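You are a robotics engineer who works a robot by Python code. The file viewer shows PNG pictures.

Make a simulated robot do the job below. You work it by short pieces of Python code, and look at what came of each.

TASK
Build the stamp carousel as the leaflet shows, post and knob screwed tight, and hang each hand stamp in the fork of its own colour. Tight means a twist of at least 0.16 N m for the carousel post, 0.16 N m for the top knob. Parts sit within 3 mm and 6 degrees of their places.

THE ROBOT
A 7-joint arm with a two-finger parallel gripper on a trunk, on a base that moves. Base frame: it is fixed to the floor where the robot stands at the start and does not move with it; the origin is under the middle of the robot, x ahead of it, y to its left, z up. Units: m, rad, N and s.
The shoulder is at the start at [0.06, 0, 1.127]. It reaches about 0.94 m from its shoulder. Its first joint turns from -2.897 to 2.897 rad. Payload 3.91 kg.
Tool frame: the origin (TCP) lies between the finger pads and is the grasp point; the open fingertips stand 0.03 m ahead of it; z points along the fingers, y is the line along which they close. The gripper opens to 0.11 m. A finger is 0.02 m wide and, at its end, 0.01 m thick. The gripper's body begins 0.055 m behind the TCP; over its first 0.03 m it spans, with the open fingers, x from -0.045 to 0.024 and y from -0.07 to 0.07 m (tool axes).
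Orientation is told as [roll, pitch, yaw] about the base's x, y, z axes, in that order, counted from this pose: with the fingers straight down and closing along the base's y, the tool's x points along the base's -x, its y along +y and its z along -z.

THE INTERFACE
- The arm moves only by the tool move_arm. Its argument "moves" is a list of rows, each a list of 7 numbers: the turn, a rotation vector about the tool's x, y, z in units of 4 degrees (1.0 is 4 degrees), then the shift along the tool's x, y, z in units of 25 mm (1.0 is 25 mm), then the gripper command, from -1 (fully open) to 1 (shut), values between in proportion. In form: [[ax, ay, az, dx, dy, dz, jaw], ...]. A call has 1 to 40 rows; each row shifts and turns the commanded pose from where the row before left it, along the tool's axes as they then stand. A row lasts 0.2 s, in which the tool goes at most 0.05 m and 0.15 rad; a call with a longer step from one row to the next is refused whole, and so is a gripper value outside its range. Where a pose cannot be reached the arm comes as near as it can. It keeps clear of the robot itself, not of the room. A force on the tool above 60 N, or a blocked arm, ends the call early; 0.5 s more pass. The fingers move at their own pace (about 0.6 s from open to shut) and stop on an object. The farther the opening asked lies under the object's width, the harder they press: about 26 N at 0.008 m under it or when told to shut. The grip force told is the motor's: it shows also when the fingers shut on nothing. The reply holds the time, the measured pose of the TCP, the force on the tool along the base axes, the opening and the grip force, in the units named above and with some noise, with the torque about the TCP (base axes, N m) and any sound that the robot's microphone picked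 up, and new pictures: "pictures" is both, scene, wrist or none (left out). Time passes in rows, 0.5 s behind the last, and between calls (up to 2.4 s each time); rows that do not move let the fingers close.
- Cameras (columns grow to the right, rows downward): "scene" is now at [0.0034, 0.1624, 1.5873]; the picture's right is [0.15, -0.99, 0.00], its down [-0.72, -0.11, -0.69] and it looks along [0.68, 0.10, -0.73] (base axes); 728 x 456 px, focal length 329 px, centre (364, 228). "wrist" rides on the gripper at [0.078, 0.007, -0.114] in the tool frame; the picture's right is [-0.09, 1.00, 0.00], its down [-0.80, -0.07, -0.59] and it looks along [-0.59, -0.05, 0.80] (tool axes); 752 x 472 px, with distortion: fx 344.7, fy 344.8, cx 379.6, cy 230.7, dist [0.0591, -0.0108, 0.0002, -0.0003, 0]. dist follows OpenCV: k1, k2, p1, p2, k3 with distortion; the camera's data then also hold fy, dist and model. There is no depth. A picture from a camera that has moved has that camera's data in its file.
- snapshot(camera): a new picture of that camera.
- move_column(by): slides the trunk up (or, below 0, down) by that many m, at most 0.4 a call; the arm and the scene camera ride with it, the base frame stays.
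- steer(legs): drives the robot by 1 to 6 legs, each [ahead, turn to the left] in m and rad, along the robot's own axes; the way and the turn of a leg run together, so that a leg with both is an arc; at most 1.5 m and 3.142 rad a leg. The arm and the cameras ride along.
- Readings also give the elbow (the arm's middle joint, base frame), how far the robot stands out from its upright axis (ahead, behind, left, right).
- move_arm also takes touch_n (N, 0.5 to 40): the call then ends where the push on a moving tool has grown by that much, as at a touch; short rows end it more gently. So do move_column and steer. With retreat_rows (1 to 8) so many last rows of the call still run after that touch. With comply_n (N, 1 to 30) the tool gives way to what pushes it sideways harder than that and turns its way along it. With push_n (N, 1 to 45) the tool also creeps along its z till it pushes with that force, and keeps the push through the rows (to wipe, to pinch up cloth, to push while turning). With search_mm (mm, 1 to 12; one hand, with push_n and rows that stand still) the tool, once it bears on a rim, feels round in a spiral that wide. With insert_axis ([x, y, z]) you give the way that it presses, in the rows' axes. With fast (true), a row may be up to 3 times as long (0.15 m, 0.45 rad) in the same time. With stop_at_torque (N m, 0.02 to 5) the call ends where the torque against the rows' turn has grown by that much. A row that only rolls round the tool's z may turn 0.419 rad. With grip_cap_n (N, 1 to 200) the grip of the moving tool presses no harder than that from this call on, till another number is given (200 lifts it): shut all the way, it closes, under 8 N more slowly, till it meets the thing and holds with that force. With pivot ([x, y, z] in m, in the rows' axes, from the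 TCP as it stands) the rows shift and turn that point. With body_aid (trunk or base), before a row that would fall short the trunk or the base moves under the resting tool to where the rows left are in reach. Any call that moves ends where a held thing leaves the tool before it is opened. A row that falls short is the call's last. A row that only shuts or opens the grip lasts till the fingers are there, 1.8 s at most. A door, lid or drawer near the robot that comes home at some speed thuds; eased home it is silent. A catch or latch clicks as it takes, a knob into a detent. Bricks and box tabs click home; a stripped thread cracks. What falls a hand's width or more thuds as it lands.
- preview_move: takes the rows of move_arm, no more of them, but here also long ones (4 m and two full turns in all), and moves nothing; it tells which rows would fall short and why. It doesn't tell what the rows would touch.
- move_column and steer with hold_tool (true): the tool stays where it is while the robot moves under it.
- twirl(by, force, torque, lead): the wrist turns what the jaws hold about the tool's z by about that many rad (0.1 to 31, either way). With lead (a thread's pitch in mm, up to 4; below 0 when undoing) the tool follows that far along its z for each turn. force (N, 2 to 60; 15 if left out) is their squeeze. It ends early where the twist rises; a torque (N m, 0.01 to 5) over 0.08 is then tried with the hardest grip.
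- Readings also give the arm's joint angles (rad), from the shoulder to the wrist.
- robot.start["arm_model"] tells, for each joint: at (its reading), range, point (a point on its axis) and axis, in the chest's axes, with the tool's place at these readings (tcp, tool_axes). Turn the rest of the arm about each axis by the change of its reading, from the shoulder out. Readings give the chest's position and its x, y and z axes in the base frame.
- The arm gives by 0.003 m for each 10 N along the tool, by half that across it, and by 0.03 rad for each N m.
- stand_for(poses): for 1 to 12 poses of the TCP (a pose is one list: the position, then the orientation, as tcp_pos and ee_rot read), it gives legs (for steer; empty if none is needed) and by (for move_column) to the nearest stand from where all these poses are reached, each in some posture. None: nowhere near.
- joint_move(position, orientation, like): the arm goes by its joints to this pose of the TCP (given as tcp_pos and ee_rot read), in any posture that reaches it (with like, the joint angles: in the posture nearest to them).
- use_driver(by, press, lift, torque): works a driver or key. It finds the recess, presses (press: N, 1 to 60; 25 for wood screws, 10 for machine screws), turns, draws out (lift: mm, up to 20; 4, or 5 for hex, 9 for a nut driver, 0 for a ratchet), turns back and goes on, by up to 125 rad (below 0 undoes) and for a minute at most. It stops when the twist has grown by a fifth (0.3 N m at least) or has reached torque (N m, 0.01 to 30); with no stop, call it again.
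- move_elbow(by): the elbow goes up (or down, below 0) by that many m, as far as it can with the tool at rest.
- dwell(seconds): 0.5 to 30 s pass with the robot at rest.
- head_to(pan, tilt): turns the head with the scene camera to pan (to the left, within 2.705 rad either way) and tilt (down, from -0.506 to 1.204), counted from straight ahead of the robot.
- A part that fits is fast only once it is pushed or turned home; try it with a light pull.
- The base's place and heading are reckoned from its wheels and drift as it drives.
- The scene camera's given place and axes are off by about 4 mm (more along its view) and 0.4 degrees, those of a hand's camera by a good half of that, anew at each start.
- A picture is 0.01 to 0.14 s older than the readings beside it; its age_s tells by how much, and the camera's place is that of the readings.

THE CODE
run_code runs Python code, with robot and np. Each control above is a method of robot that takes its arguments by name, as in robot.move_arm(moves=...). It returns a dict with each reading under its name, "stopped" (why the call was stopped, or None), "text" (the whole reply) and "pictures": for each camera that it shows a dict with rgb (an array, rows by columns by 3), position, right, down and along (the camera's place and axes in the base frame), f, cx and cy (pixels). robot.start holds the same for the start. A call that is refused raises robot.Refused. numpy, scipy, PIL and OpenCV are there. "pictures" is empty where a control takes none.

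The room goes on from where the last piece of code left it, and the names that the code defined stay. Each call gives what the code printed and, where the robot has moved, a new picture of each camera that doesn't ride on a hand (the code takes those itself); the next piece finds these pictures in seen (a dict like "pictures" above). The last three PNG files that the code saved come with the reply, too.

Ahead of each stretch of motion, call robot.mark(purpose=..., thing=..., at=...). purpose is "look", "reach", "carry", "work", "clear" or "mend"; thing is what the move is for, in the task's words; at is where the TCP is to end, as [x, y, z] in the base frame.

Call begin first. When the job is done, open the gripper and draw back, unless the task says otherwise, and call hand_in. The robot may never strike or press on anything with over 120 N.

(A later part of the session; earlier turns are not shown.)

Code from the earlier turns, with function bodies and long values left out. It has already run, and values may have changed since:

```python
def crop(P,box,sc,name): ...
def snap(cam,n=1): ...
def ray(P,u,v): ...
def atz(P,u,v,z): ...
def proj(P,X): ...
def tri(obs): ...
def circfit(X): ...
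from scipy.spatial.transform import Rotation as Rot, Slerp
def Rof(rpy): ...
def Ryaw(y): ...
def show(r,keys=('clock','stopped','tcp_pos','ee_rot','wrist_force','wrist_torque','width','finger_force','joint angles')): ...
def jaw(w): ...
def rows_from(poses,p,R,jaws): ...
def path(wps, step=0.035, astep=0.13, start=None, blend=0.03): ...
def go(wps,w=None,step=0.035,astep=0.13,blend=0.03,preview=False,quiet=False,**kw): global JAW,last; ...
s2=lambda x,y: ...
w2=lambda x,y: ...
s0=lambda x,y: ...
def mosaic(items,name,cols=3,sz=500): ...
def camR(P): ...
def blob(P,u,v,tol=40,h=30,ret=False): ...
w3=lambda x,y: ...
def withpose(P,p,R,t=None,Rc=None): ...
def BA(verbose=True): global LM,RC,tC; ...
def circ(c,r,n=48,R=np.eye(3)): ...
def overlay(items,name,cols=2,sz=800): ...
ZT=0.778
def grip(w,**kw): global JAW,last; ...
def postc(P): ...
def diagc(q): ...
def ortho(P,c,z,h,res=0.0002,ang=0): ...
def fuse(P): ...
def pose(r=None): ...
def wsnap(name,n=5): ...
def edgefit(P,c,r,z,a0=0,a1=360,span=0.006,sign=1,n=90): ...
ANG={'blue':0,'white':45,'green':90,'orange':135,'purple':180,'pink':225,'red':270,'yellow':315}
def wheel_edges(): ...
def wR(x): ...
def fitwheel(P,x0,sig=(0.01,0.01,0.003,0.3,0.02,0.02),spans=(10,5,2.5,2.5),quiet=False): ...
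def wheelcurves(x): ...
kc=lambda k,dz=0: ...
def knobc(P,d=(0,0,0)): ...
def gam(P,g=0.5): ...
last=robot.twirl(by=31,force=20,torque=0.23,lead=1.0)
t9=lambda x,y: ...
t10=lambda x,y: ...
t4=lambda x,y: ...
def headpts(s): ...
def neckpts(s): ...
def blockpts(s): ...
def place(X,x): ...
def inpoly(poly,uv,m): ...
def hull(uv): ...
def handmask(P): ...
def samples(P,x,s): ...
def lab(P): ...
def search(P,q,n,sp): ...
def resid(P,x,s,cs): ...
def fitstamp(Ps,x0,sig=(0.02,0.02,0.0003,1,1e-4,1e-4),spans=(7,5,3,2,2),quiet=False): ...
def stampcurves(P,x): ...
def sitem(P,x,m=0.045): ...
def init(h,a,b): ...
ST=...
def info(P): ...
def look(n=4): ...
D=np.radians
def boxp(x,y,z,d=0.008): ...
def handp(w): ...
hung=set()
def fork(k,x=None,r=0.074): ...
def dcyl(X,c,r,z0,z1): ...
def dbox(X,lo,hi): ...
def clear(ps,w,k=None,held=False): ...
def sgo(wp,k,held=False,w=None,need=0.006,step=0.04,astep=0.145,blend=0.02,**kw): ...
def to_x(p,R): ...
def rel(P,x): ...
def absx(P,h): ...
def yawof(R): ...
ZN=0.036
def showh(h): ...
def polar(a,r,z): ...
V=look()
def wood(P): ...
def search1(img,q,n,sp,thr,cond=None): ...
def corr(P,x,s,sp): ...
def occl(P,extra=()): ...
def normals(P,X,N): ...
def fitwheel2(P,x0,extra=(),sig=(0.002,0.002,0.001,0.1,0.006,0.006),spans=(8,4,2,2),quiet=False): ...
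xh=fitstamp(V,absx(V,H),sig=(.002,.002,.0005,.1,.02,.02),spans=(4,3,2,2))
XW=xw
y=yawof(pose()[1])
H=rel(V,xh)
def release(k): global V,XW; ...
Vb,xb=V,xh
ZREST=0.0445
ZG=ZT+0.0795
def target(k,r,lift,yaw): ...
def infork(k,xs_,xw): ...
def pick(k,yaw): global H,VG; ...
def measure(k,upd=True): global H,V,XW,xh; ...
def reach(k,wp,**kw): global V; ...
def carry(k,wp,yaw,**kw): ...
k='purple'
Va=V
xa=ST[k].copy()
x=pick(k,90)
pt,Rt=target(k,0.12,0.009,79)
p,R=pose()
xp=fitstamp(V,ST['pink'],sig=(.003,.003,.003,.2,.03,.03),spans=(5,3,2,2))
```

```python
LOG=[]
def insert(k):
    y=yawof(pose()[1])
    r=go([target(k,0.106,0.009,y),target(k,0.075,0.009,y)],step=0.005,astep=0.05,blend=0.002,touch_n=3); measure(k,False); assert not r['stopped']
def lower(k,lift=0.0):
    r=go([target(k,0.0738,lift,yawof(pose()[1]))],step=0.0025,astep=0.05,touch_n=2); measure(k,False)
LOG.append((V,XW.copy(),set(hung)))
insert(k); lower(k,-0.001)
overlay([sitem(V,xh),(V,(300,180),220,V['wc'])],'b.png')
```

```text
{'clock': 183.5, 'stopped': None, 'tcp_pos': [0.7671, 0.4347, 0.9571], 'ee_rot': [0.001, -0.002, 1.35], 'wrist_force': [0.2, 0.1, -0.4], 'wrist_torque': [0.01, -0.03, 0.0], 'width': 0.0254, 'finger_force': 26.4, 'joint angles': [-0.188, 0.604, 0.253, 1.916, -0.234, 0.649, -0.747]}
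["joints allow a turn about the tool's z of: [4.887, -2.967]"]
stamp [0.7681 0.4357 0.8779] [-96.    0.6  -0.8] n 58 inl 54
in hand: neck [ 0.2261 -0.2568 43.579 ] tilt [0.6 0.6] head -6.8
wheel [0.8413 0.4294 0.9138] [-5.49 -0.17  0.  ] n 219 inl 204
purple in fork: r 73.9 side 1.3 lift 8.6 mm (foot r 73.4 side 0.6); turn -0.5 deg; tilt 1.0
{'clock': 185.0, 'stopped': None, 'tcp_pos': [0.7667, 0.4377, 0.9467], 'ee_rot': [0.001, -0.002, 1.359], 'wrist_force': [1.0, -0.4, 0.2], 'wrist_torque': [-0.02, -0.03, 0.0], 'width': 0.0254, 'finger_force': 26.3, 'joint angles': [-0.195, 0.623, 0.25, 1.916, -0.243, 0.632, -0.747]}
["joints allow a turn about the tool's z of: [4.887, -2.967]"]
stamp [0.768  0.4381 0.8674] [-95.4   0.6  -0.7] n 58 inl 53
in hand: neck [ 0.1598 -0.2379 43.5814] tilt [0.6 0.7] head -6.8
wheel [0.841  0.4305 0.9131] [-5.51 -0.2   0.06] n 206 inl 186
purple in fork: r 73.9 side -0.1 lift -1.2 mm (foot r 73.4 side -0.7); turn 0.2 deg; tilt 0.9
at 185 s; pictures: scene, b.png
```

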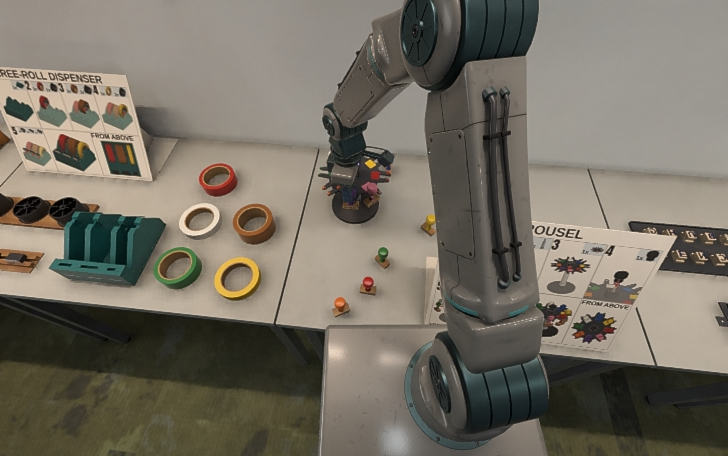

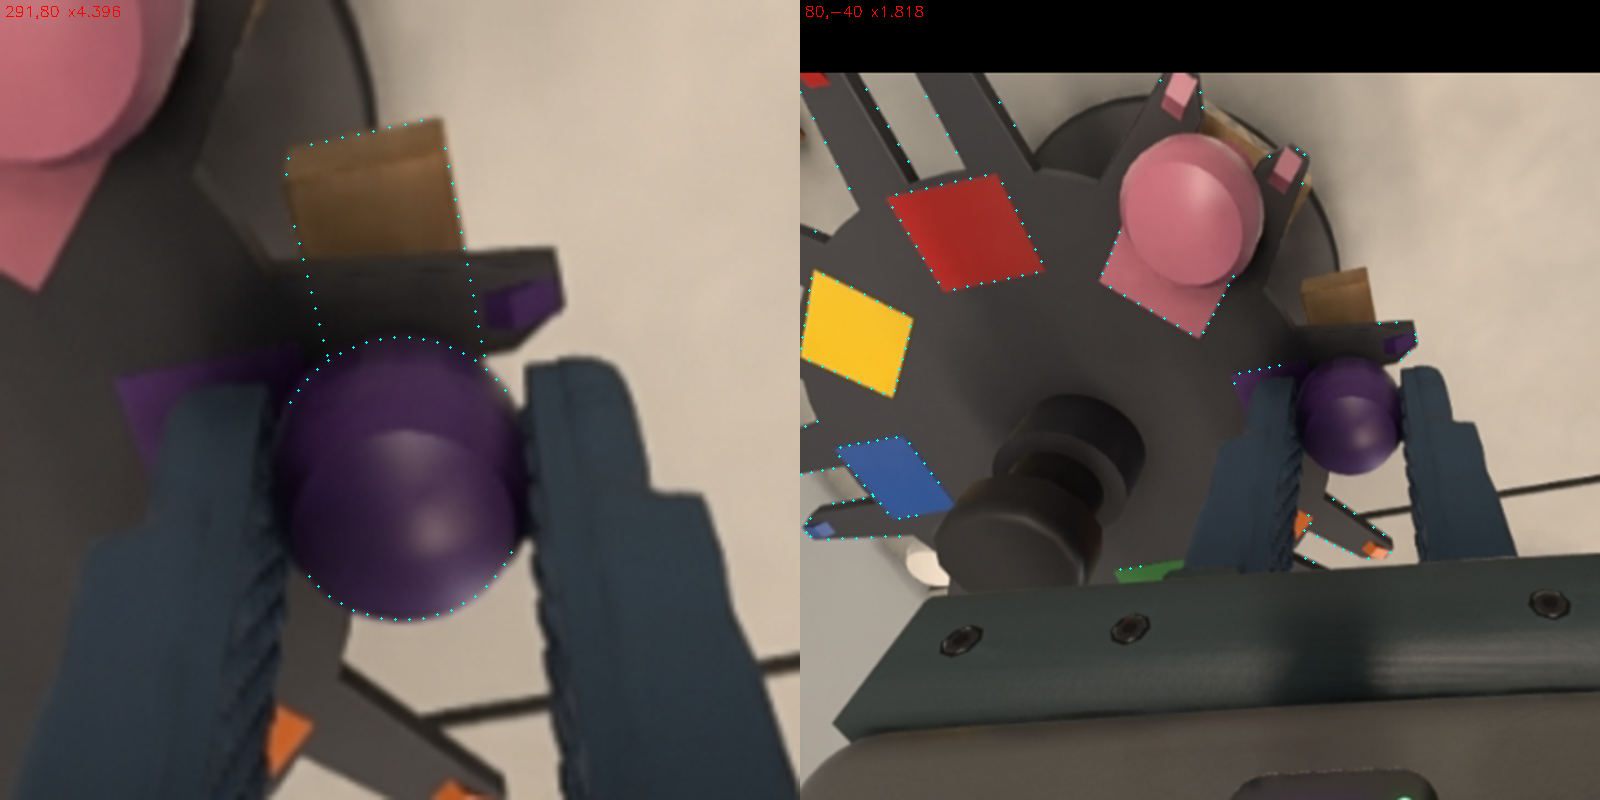

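```python
Vb,xb=V,xh
release(k); LOG.append((V,XW.copy(),set(hung))); overlay([(Vb,(382,170),80,[]),(V,(382,170),80,stampcurves(V,ST[k]))],'a.png')
k='orange'; x=ST[k]; p,R=pose()
reach(k,[([p[0],p[1],0.99],None),([0.62,0.45,0.985],Ryaw(D(150))),([0.545,0.453,0.94],Ryaw(D(174))),([x[0],x[1],0.895],Ryaw(D(178)))],need=0,w=0.046)
overlay([sitem(V,ST[k])],'b.png',cols=1); print(last['text'])
```

```text
{'clock': 185.6, 'stopped': None, 'tcp_pos': [0.7668, 0.4378, 0.9466], 'ee_rot': [0.001, -0.002, 1.359], 'wrist_force': [-0.9, 0.3, 0.4], 'wrist_torque': [0.0, 0.01, 0.0], 'width': 0.0405, 'finger_force': 0.1, 'joint angles': [-0.195, 0.623, 0.25, 1.916, -0.243, 0.632, -0.747]}
stamp [0.7687 0.4379 0.8667] [-95.5   1.4  -1.6] n 80 inl 73
in hand: neck [ 0.9596 -0.4691 44.1814] tilt [1.5 1.3] head -6.7
wheel [0.8412 0.4306 0.9131] [-5.56  0.13 -1.48] n 216 inl 189
purple in fork: r 74.1 side 1.0 lift -0.1 mm (foot r 74.1 side 0.0); turn 0.1 deg; tilt 2.1
clearance mm {'wheel': 9, 'knob': 16, 'platform': 38, 'pink': 26, 'purple': 9, 'red': 42}
{'clock': 189.1, 'stopped': None, 'tcp_pos': [0.5196, 0.4517, 0.8951], 'ee_rot': [0.005, 0.001, 3.105], 'wrist_force': [-0.3, 0.0, -0.7], 'wrist_torque': [0.03, -0.01, 0.01], 'width': 0.0457, 'finger_force': 0.0, 'joint angles': [-0.532, 0.506, 0.286, 2.557, -0.972, 0.173, -1.34]}
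["joints allow a turn about the tool's z of: [6.283, -2.094]"]
stamp [0.5151 0.4529 0.7781] [-64.5  -0.    0. ] n 94 inl 69
clock: 189.1
tcp_pos: [0.5196, 0.4517, 0.8951]
ee_rot: [0.005, 0.001, 3.105]
wrist_force: [-0.3, 0.0, -0.7]
wrist_torque: [0.03, -0.01, 0.01]
width: 0.0457
finger_force: 0.0
joint angles: [-0.532, 0.506, 0.286, 2.557, -0.972, 0.173, -1.34]
elbow: [0.5027, 0.3673, 1.4402]
joints allow a turn about the tool's z of: [6.283, -2.094]
trunk travel left (down, up): [-0.572, 0.038]
robot x, y, heading: [0.2621, 0.2449, 0.018]
stands out: [0.361, 0.256, 0.259, 0.258]
chest position: [0.265, 0.2441, 1.1263]
chest axes: [[0.9999, 0.0161, -0.0001], [-0.0161, 0.9999, 0.0], [0.0002, 0.0, 1.0]]
head pan, tilt: [0.002, 1.0]
at 189 s; pictures: scene, a.png, b.png
```

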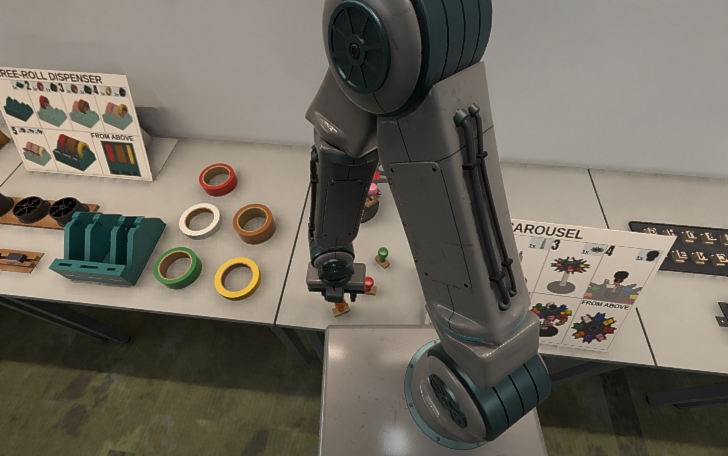

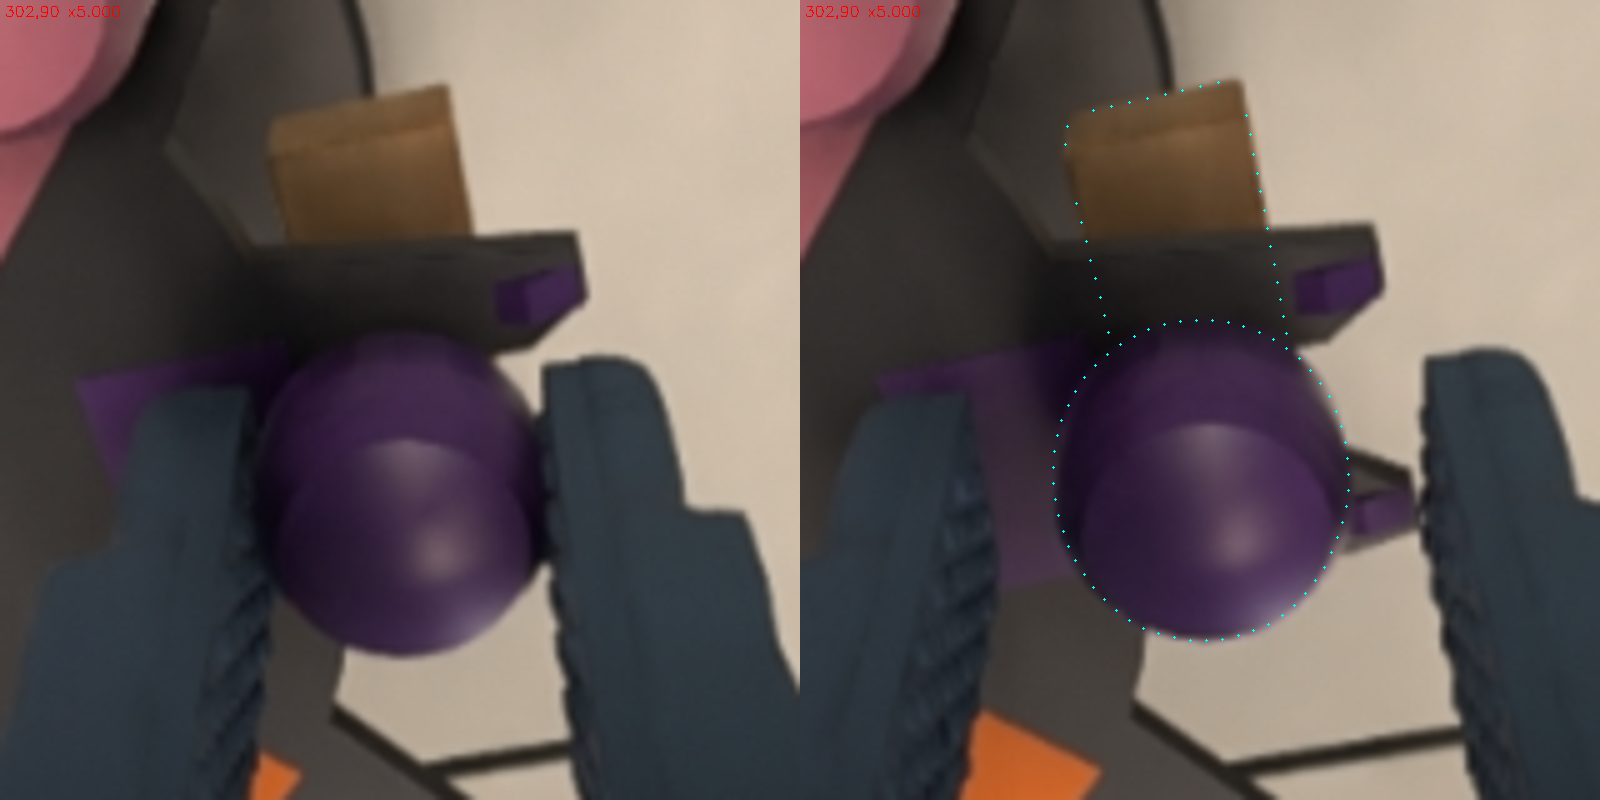

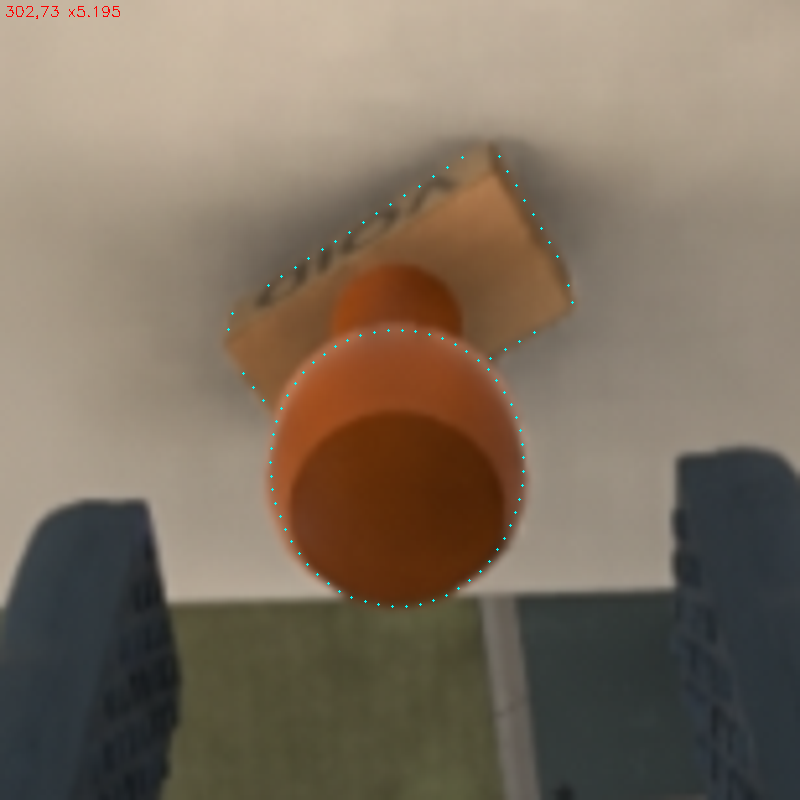

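```python
def measure(k,upd=True):
    global V,XW,xh,H
    V=look(); xh=fitstamp(V,absx(V,H),sig=(.002,.002,.0001,.1,.01,.01),spans=(3,2,2)); showh(rel(V,xh)); XW=fitwheel2(V,XW,[xh],sig=(.003,.003,.002,.1,.02,.02)); infork(k,xh,XW); LOG.append((V,XW.copy(),set(hung)))
    if upd: H=rel(V,xh)
x=pick(k,178); pt,Rt=target(k,0.12,0.009,103); print(pt,yawof(Rt)); p,R=pose()
carry(k,[([p[0]+0.008,p[1]+0.003,0.89],None),([0.58,0.48,0.945],Ryaw(D(160))),([0.72,0.535,0.96],Ryaw(D(110))),(pt,Rt)],103)
overlay([sitem(V,xh),(V,(376,150),260,V['wc'])],'b.png')
```

```text
clearance mm {'platform': 33, 'red': 39}
["joints allow a turn about the tool's z of: [2.269, -2.269]"]
stamp [0.5149 0.4524 0.7781] [-65.  -0.   0.] n 95 inl 70
in hand: neck [-0.6631  0.0752 43.203 ] tilt [0.  0.2] head 63.0
{'clock': 190.7, 'stopped': None, 'tcp_pos': [0.5155, 0.4528, 0.8578], 'ee_rot': [0.005, -0.001, 3.105], 'wrist_force': [0.2, 0.0, -1.0], 'wrist_torque': [0.0, -0.01, 0.05], 'width': 0.0255, 'finger_force': 26.0, 'joint angles': [-0.874, 0.625, -0.065, 2.539, -1.07, -0.04, -1.197]}
stamp [0.5147 0.4522 0.7779] [-65.   -0.5   0.2] n 70 inl 58
in hand: neck [-0.6369  0.1976 43.122 ] tilt [ 0.2 -0.3] head 62.9
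[0.7654 0.5227 0.955 ] 102.37262918060033
clearance mm {'wheel': 10, 'platform': 36, 'red': 43}
{'clock': 193.7, 'stopped': None, 'tcp_pos': [0.7655, 0.5244, 0.9567], 'ee_rot': [-0.006, -0.003, 1.794], 'wrist_force': [-0.1, 0.4, 0.4], 'wrist_torque': [-0.01, 0.02, -0.03], 'width': 0.0255, 'finger_force': 25.9, 'joint angles': [-0.281, 0.695, 0.358, 1.77, -0.339, 0.733, -0.962]}
["joints allow a turn about the tool's z of: [5.061, -2.618]"]
stamp [0.7655 0.5258 0.8775] [-139.9    0.4    0. ] n 69 inl 56
in hand: neck [-0.8786  0.1593 43.1231] tilt [ 0.2 -0.3] head 62.7
wheel [0.84   0.4301 0.9149] [-5.19  0.55 -1.16] n 132 inl 125
orange in fork: r 121.0 side -4.0 lift 7.7 mm (foot r 121.5 side -3.2); turn 0.2 deg; tilt 0.4
at 194 s; pictures: scene, b.png
```

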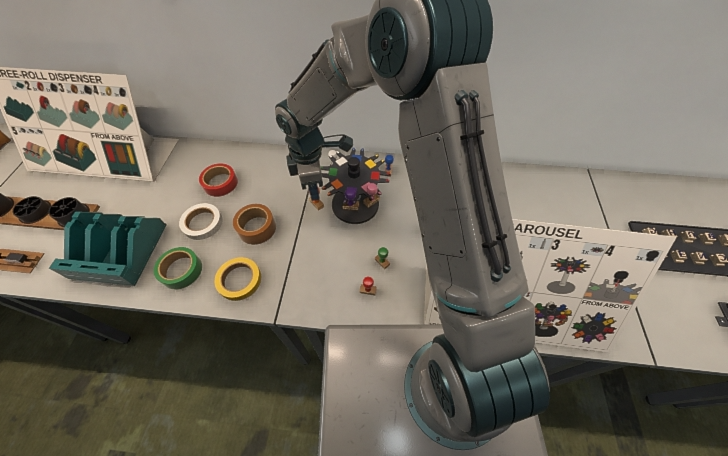

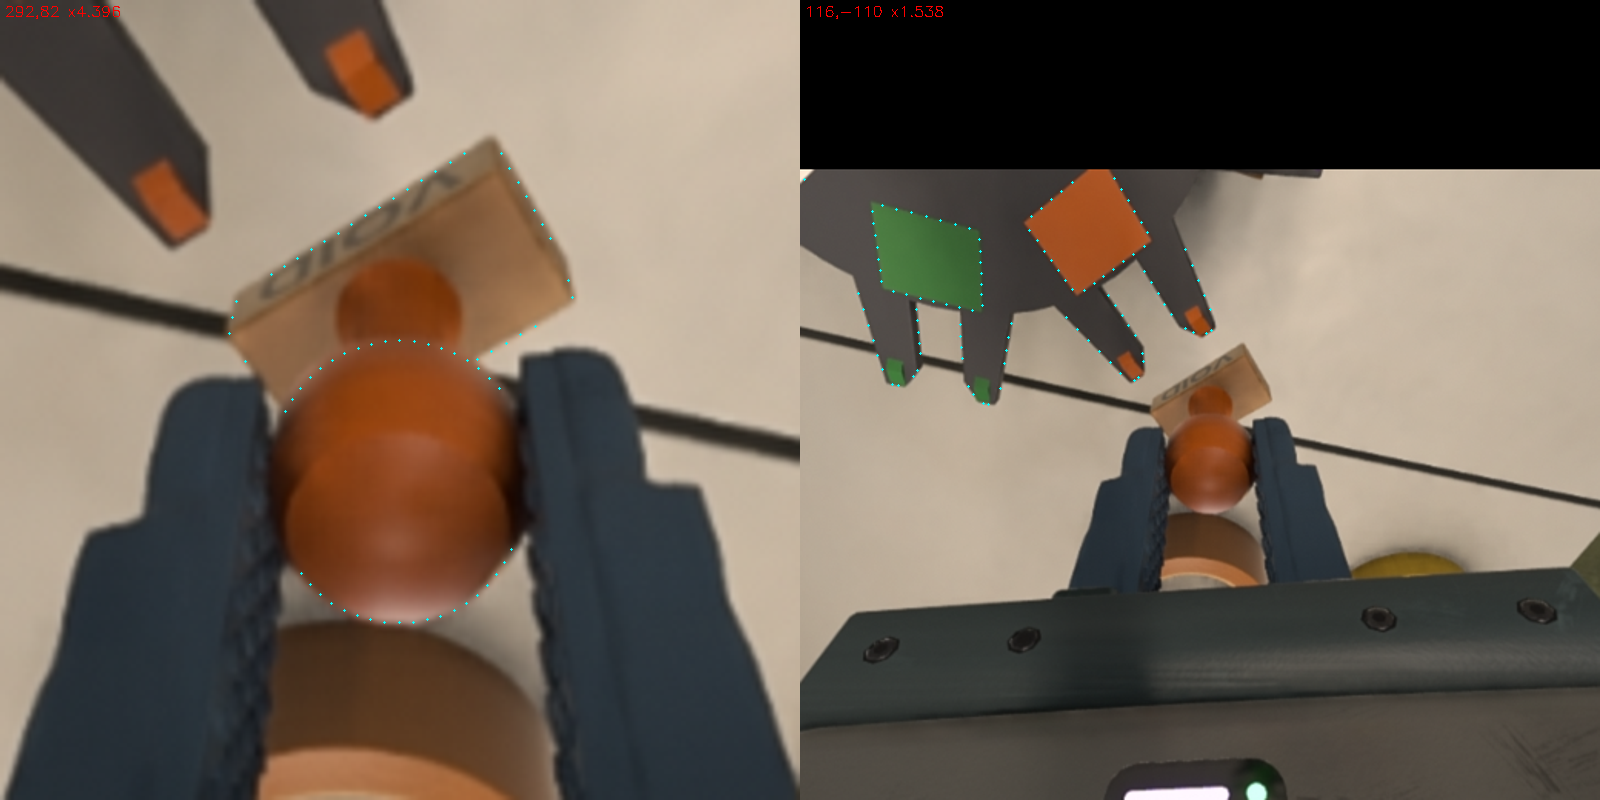

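```python
def ok_in(k):
    M=Rot.from_euler('z',-D(ANG[k])).as_matrix()@wR(XW).T; d=M@(place(np.array([[0,0,ZREST]]),xh)[0]-XW[:3])
    assert abs(d[0]-0.074)<0.0016 and abs(d[1])<0.002 and -0.004<d[2]<0.0015,d
insert(k); lower(k,-0.0015); ok_in(k); Vb=V
release(k); LOG.append((V,XW.copy(),set(hung))); overlay([(Vb,(382,170),80,[]),(V,(382,170),80,stampcurves(V,ST[k]))],'a.png'); crop(V,(0,0,752,472),1.5,'w.png')
```

```text
{'clock': 196.3, 'stopped': None, 'tcp_pos': [0.7913, 0.4867, 0.9578], 'ee_rot': [0.005, 0.004, 1.785], 'wrist_force': [0.1, 0.0, -0.3], 'wrist_torque': [-0.03, 0.02, 0.04], 'width': 0.0255, 'finger_force': 26.1, 'joint angles': [-0.201, 0.707, 0.356, 1.744, -0.337, 0.757, -1.044]}
["joints allow a turn about the tool's z of: [5.061, -2.443]"]
stamp [0.7912 0.4866 0.8783] [-140.    -0.1    0.4] n 44 inl 38
in hand: neck [-0.3609 -0.1543 43.1039] tilt [ 0.2 -0.1] head 62.3
wheel [0.8399 0.4291 0.9155] [-4.79  0.62 -1.41] n 180 inl 173
orange in fork: r 75.2 side -0.4 lift 7.8 mm (foot r 75.7 side 1.0); turn -0.2 deg; tilt 0.4
{'clock': 197.6, 'stopped': None, 'tcp_pos': [0.793, 0.4829, 0.9477], 'ee_rot': [0.002, -0.004, 1.794], 'wrist_force': [-0.1, -0.7, -0.3], 'wrist_torque': [0.02, 0.03, -0.06], 'width': 0.0255, 'finger_force': 26.2, 'joint angles': [-0.192, 0.723, 0.358, 1.749, -0.342, 0.735, -1.056]}
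["joints allow a turn about the tool's z of: [5.061, -2.443]"]
stamp [0.7923 0.4853 0.8686] [-140.4    0.3    0.5] n 35 inl 27
in hand: neck [-0.4289 -0.019  43.1054] tilt [ 0.1 -0.3] head 63.2
wheel [0.8399 0.4295 0.9146] [-4.92  0.39 -1.52] n 171 inl 166
orange in fork: r 73.0 side 0.3 lift -0.6 mm (foot r 73.9 side 1.6); turn -0.5 deg; tilt 0.6
{'clock': 197.9, 'stopped': None, 'tcp_pos': [0.7927, 0.4833, 0.9476], 'ee_rot': [-0.006, -0.004, 1.795], 'wrist_force': [0.2, 1.2, -0.5], 'wrist_torque': [0.03, 0.0, -0.02], 'width': 0.0405, 'finger_force': 0.1, 'joint angles': [-0.195, 0.719, 0.353, 1.754, -0.347, 0.724, -1.049]}
stamp [0.7939 0.4846 0.8687] [-146.9    0.9   -0.8] n 57 inl 38
in hand: neck [ 0.577  -0.2751 43.5946] tilt [0.5 0.7] head 69.8
wheel [0.8402 0.4288 0.9151] [-5.16 -0.2  -1.65] n 176 inl 168
orange in fork: r 72.3 side 0.8 lift -0.4 mm (foot r 73.4 side 0.8); turn -6.8 deg; tilt 1.3
at 198 s; pictures: scene, a.png, w.png
```

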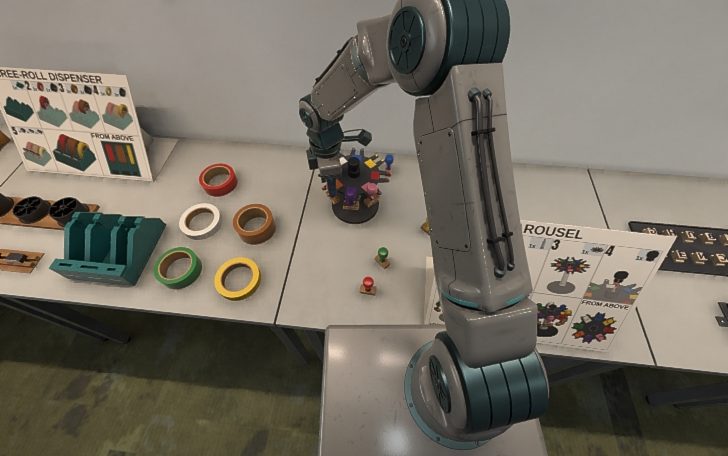

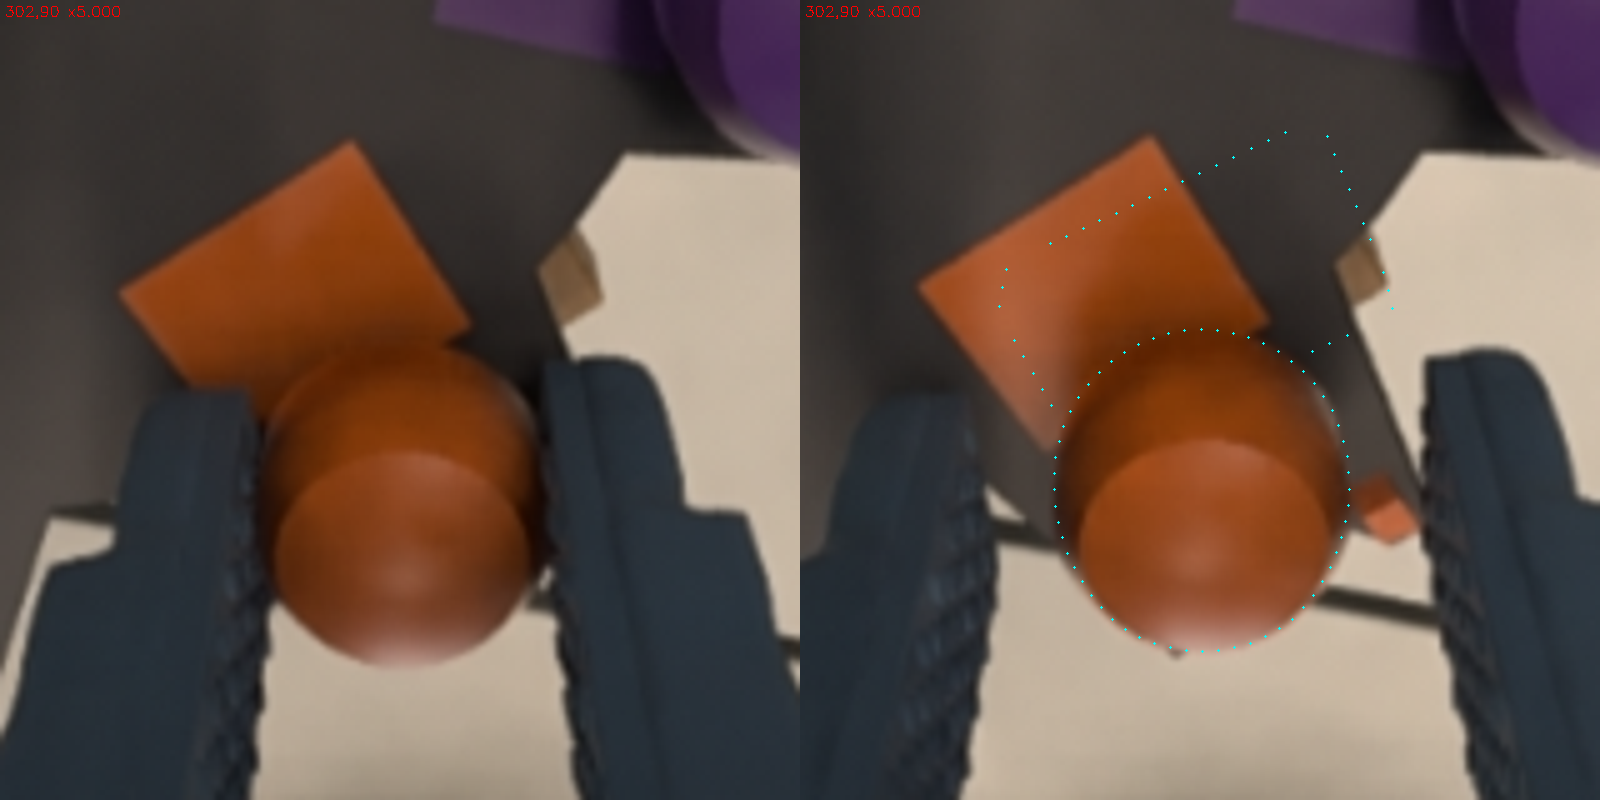

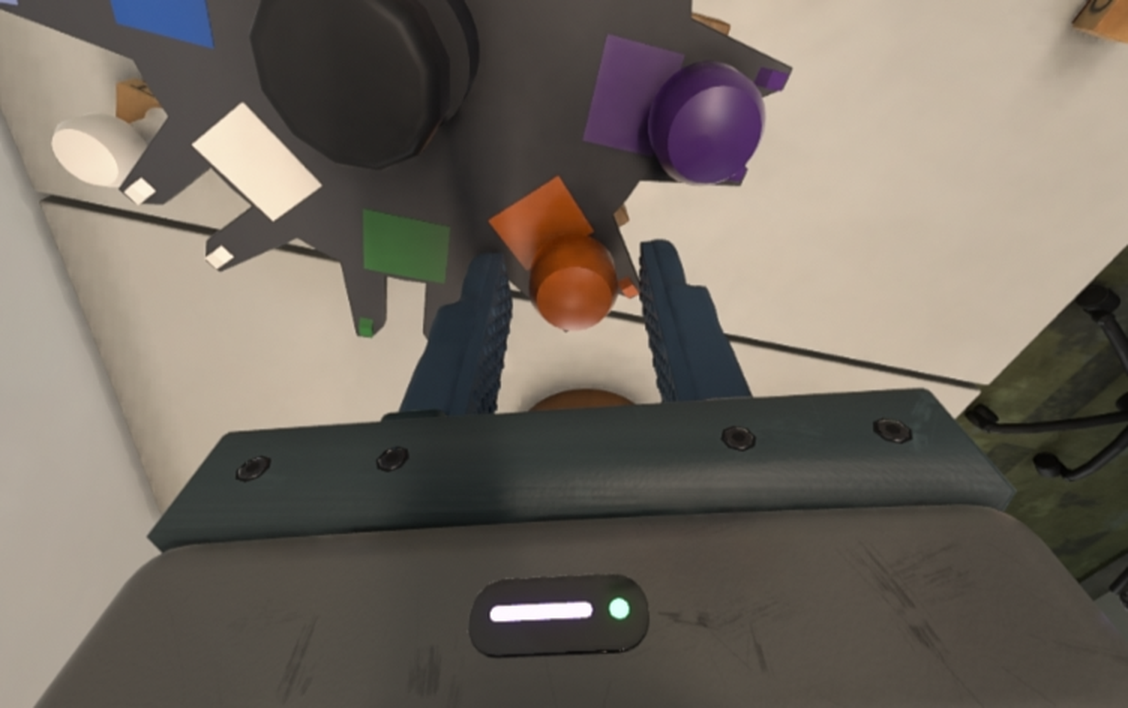

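```python
ST['orange'][3]=D(-141)
k='green'; x=ST[k]; p,R=pose()
reach(k,[([p[0],p[1],0.995],None),([0.70,0.43,0.985],Ryaw(D(45))),([x[0]+0.005,x[1]+0.01,0.935],Ryaw(D(17))),([x[0],x[1],0.9],Ryaw(D(15)))],need=0,w=0.046)
Va=V; xa=ST[k].copy()
x=pick(k,15); pt,Rt=target(k,0.12,0.009,-32); print(pt,yawof(Rt)); p,R=pose()
carry(k,[([p[0]+0.003,p[1]+0.008,0.895],None),(polar(170,0.165,0.95),Ryaw(D(3))),(polar(135,0.155,0.96),Ryaw(D(-12))),(polar(100,0.148,0.96),Ryaw(D(-27))),(pt,Rt)],-32)
def nominal(k,xw=None):
    xw=XW if xw is None else xw; return to_x(fork(k,xw)-wR(xw)[:,2]*0.046,wR(xw)@Rot.from_euler('z',D(ANG[k]+90)).as_matrix())
xp=fitstamp(V,nominal('orange'),sig=(.003,.003,.0003,.2,.03,.03),spans=(5,3,2,2)); infork('orange',xp,XW)
overlay([sitem(Va,xa),sitem(V,xh),(V,(376,150),260,V['wc']),sitem(V,xp)],'b.png')
```

```text
clearance mm {'wheel': 10, 'knob': 31, 'leaflet': 18, 'pink': 41, 'purple': 18, 'orange': 9}
{'clock': 201.2, 'stopped': None, 'tcp_pos': [0.6501, 0.3522, 0.8997], 'ee_rot': [0.0, 0.002, 0.263], 'wrist_force': [0.5, 0.0, -0.2], 'wrist_torque': [0.04, 0.01, 0.0], 'width': 0.0453, 'finger_force': 0.0, 'joint angles': [-0.293, 0.527, 0.005, 2.377, -0.009, 0.241, 0.059]}
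["joints allow a turn about the tool's z of: [4.189, -4.189]"]
stamp [0.6502 0.352  0.7778] [-137.8   -0.    -0. ] n 93 inl 68
clearance mm {'leaflet': 18}
["joints allow a turn about the tool's z of: [4.189, -4.363]"]
stamp [0.6506 0.3511 0.7777] [-137.7   -0.    -0. ] n 95 inl 58
in hand: neck [ 0.1623 -0.1859 44.5255] tilt [ 0.1 -0. ] head -27.2
{'clock': 202.8, 'stopped': None, 'tcp_pos': [0.6506, 0.3523, 0.8587], 'ee_rot': [0.0, 0.002, 0.263], 'wrist_force': [-0.6, 0.6, 1.1], 'wrist_torque': [-0.01, 0.05, 0.0], 'width': 0.0254, 'finger_force': 25.9, 'joint angles': [-0.298, 0.653, 0.002, 2.36, -0.009, 0.131, 0.061]}
stamp [0.6513 0.3506 0.7778] [-139.7   -0.7   -1. ] n 71 inl 52
in hand: neck [ 0.1152 -0.3987 44.5258] tilt [0.9 1. ] head -25.2
[0.8513 0.5486 0.96  ] -30.375607611977145
clearance mm {'wheel': 10, 'leaflet': 19, 'orange': 32}
{'clock': 205.4, 'stopped': None, 'tcp_pos': [0.8513, 0.5504, 0.9599], 'ee_rot': [-0.006, 0.001, -0.529], 'wrist_force': [0.3, 0.9, -0.2], 'wrist_torque': [0.01, 0.01, -0.02], 'width': 0.0254, 'finger_force': 25.9, 'joint angles': [-0.648, 0.86, -0.229, 1.386, 0.215, 0.927, 0.911]}
["joints allow a turn about the tool's z of: [2.443, -4.538]"]
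stamp [0.8508 0.5485 0.8798] [175.2  -1.7  -0. ] n 69 inl 64
in hand: neck [ 0.2756 -0.1541 44.5114] tilt [0.9 1.1] head -25.5
wheel [0.8414 0.4291 0.9157] [-5.17  0.34 -1.73] n 123 inl 116
green in fork: r 121.2 side 1.2 lift 7.6 mm (foot r 119.5 side 2.4); turn 0.3 deg; tilt 1.7
stamp [0.796  0.486  0.8687] [-138.3    0.1   -1.8] n 96 inl 77
orange in fork: r 73.7 side -0.4 lift -1.4 mm (foot r 73.5 side -0.3); turn 1.8 deg; tilt 1.8
at 205 s; pictures: scene, b.png
```

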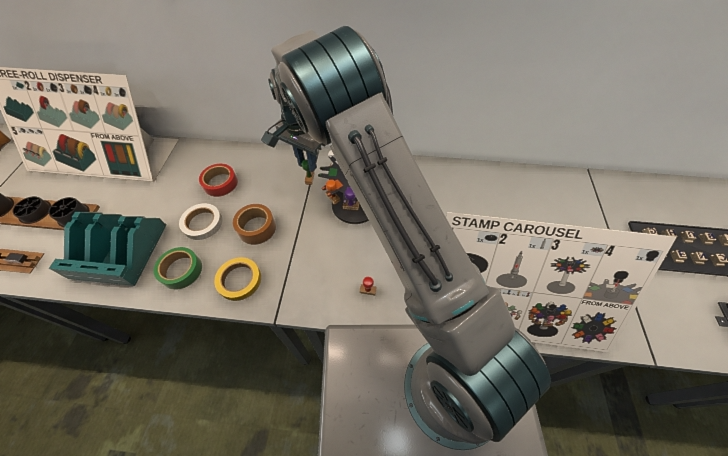

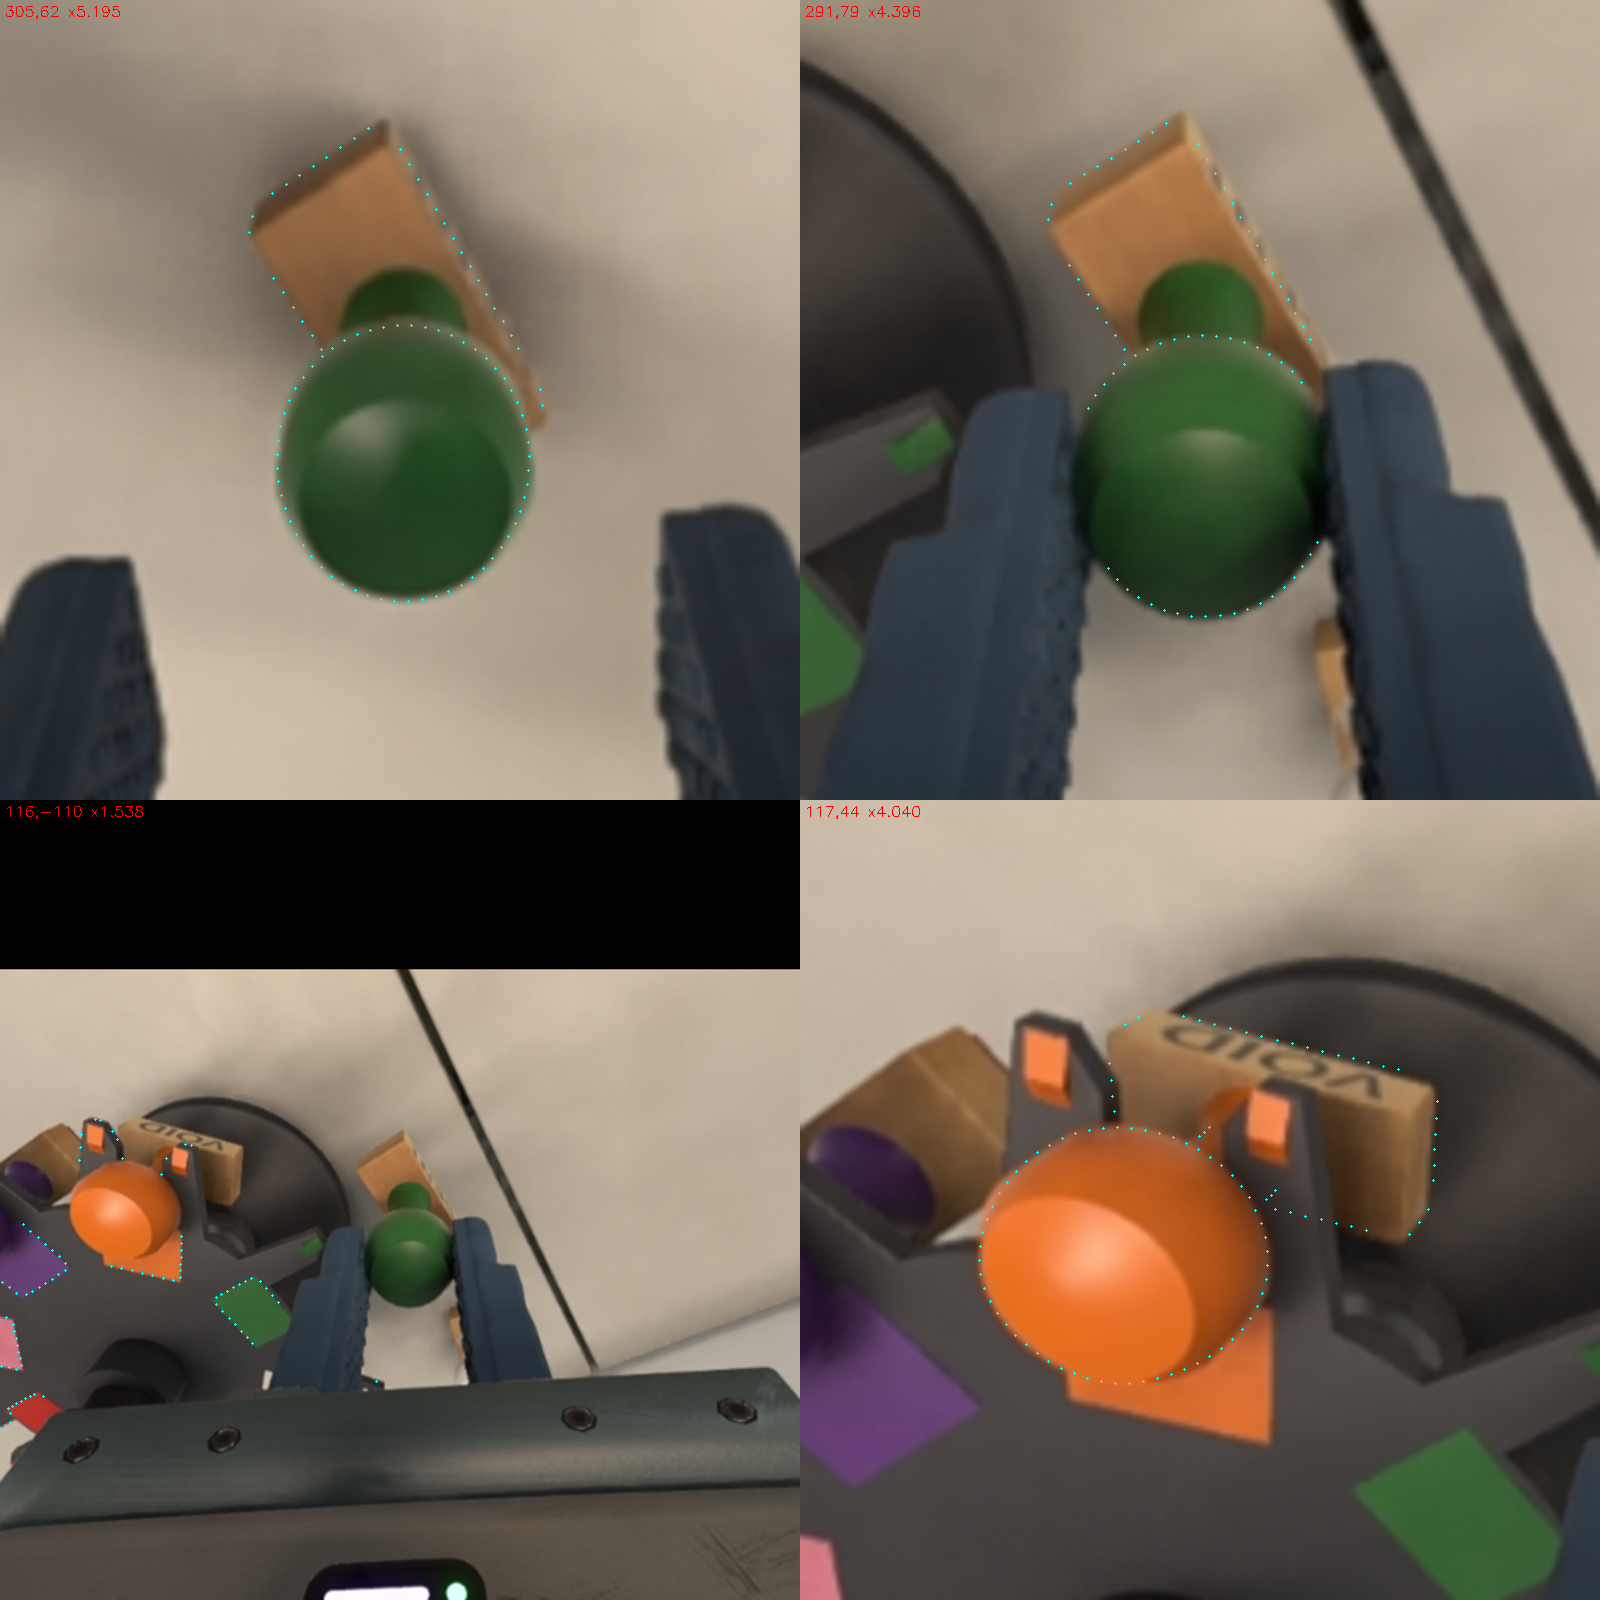

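```python
ST['orange']=xp
H=(H[0],H[1]@Rot.from_euler('z',D(0.9)).as_matrix()); showh(H)
insert(k); lower(k,-0.002); ok_in(k); Vb=V
release(k); LOG.append((V,XW.copy(),set(hung))); Vc=V; kc_=k
k='white'; x=ST[k]; p,R=pose()
reach(k,[([p[0],p[1],1.0],None),([0.95,0.505,0.99],Ryaw(D(3))),([x[0],x[1],0.955],Ryaw(D(8))),([x[0],x[1],0.9],Ryaw(D(8)))],need=0,w=0.046)
overlay([(Vb,(382,170),80,[]),(Vc,(382,170),80,stampcurves(Vc,ST[kc_])),sitem(V,ST[k]),(V,(376,200),280,[])],'a.png')
```

```text
in hand: neck [ 0.2756 -0.1541 44.5114] tilt [0.9 1.1] head -26.4
{'clock': 208.0, 'stopped': None, 'tcp_pos': [0.8478, 0.5028, 0.9608], 'ee_rot': [0.004, -0.002, -0.548], 'wrist_force': [-0.1, 0.1, 0.1], 'wrist_torque': [0.03, 0.0, 0.02], 'width': 0.0254, 'finger_force': 25.3, 'joint angles': [-0.593, 0.798, -0.23, 1.511, 0.22, 0.855, 0.85]}
["joints allow a turn about the tool's z of: [2.618, -4.712]"]
stamp [0.8479 0.5027 0.88  ] [174.7  -1.1  -0.1] n 60 inl 49
in hand: neck [ 0.4947 -0.3087 44.4834] tilt [0.6 1.1] head -26.0
wheel [0.8418 0.4281 0.9149] [-5.16  0.32 -1.33] n 153 inl 134
green in fork: r 75.8 side 0.6 lift 9.0 mm (foot r 74.6 side 1.4); turn -0.2 deg; tilt 1.2
{'clock': 209.5, 'stopped': None, 'tcp_pos': [0.8476, 0.5027, 0.9499], 'ee_rot': [0.004, -0.002, -0.548], 'wrist_force': [0.8, 0.4, -0.5], 'wrist_torque': [-0.02, 0.0, 0.0], 'width': 0.0254, 'finger_force': 25.8, 'joint angles': [-0.586, 0.815, -0.227, 1.513, 0.223, 0.836, 0.843]}
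["joints allow a turn about the tool's z of: [2.618, -4.712]"]
stamp [0.8479 0.5018 0.8688] [174.4  -1.2   0.1] n 60 inl 49
in hand: neck [ 0.397  -0.158  44.4987] tilt [0.4 1.3] head -25.7
wheel [0.8412 0.429  0.9148] [-5.16  0.3  -1.37] n 130 inl 114
green in fork: r 74.1 side -0.0 lift -2.1 mm (foot r 72.8 side 1.0); turn -0.5 deg; tilt 1.3
{'clock': 210.1, 'stopped': None, 'tcp_pos': [0.8476, 0.5026, 0.9492], 'ee_rot': [0.002, -0.001, -0.556], 'wrist_force': [0.9, 0.0, -0.1], 'wrist_torque': [0.0, 0.02, 0.02], 'width': 0.0395, 'finger_force': 0.0, 'joint angles': [-0.588, 0.815, -0.229, 1.511, 0.225, 0.838, 0.852]}
stamp [0.849  0.5002 0.8663] [174.9  -2.2  -1.1] n 80 inl 62
in hand: neck [ 0.1879 -0.2827 46.3259] tilt [2.  1.5] head -26.8
wheel [0.8413 0.428  0.9135] [-5.21 -0.43 -1.3 ] n 151 inl 134
green in fork: r 74.3 side -0.1 lift -2.3 mm (foot r 72.9 side -0.1); turn 0.1 deg; tilt 2.4
clearance mm {'wall': 17, 'wheel': 10, 'knob': 18, 'green': 9, 'orange': 15}
{'clock': 212.6, 'stopped': None, 'tcp_pos': [0.9913, 0.5007, 0.9019], 'ee_rot': [-0.004, 0.005, 0.142], 'wrist_force': [0.1, -0.2, 0.5], 'wrist_torque': [0.0, 0.04, -0.01], 'width': 0.0454, 'finger_force': 0.0, 'joint angles': [-0.372, 1.283, -0.073, 0.663, 0.073, 1.204, 0.199]}
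["joints allow a turn about the tool's z of: [2.967, -3.316]"]
stamp [0.9908 0.5015 0.7782] [-21.8  -0.    0. ] n 87 inl 53
at 213 s; pictures: scene, a.png
```

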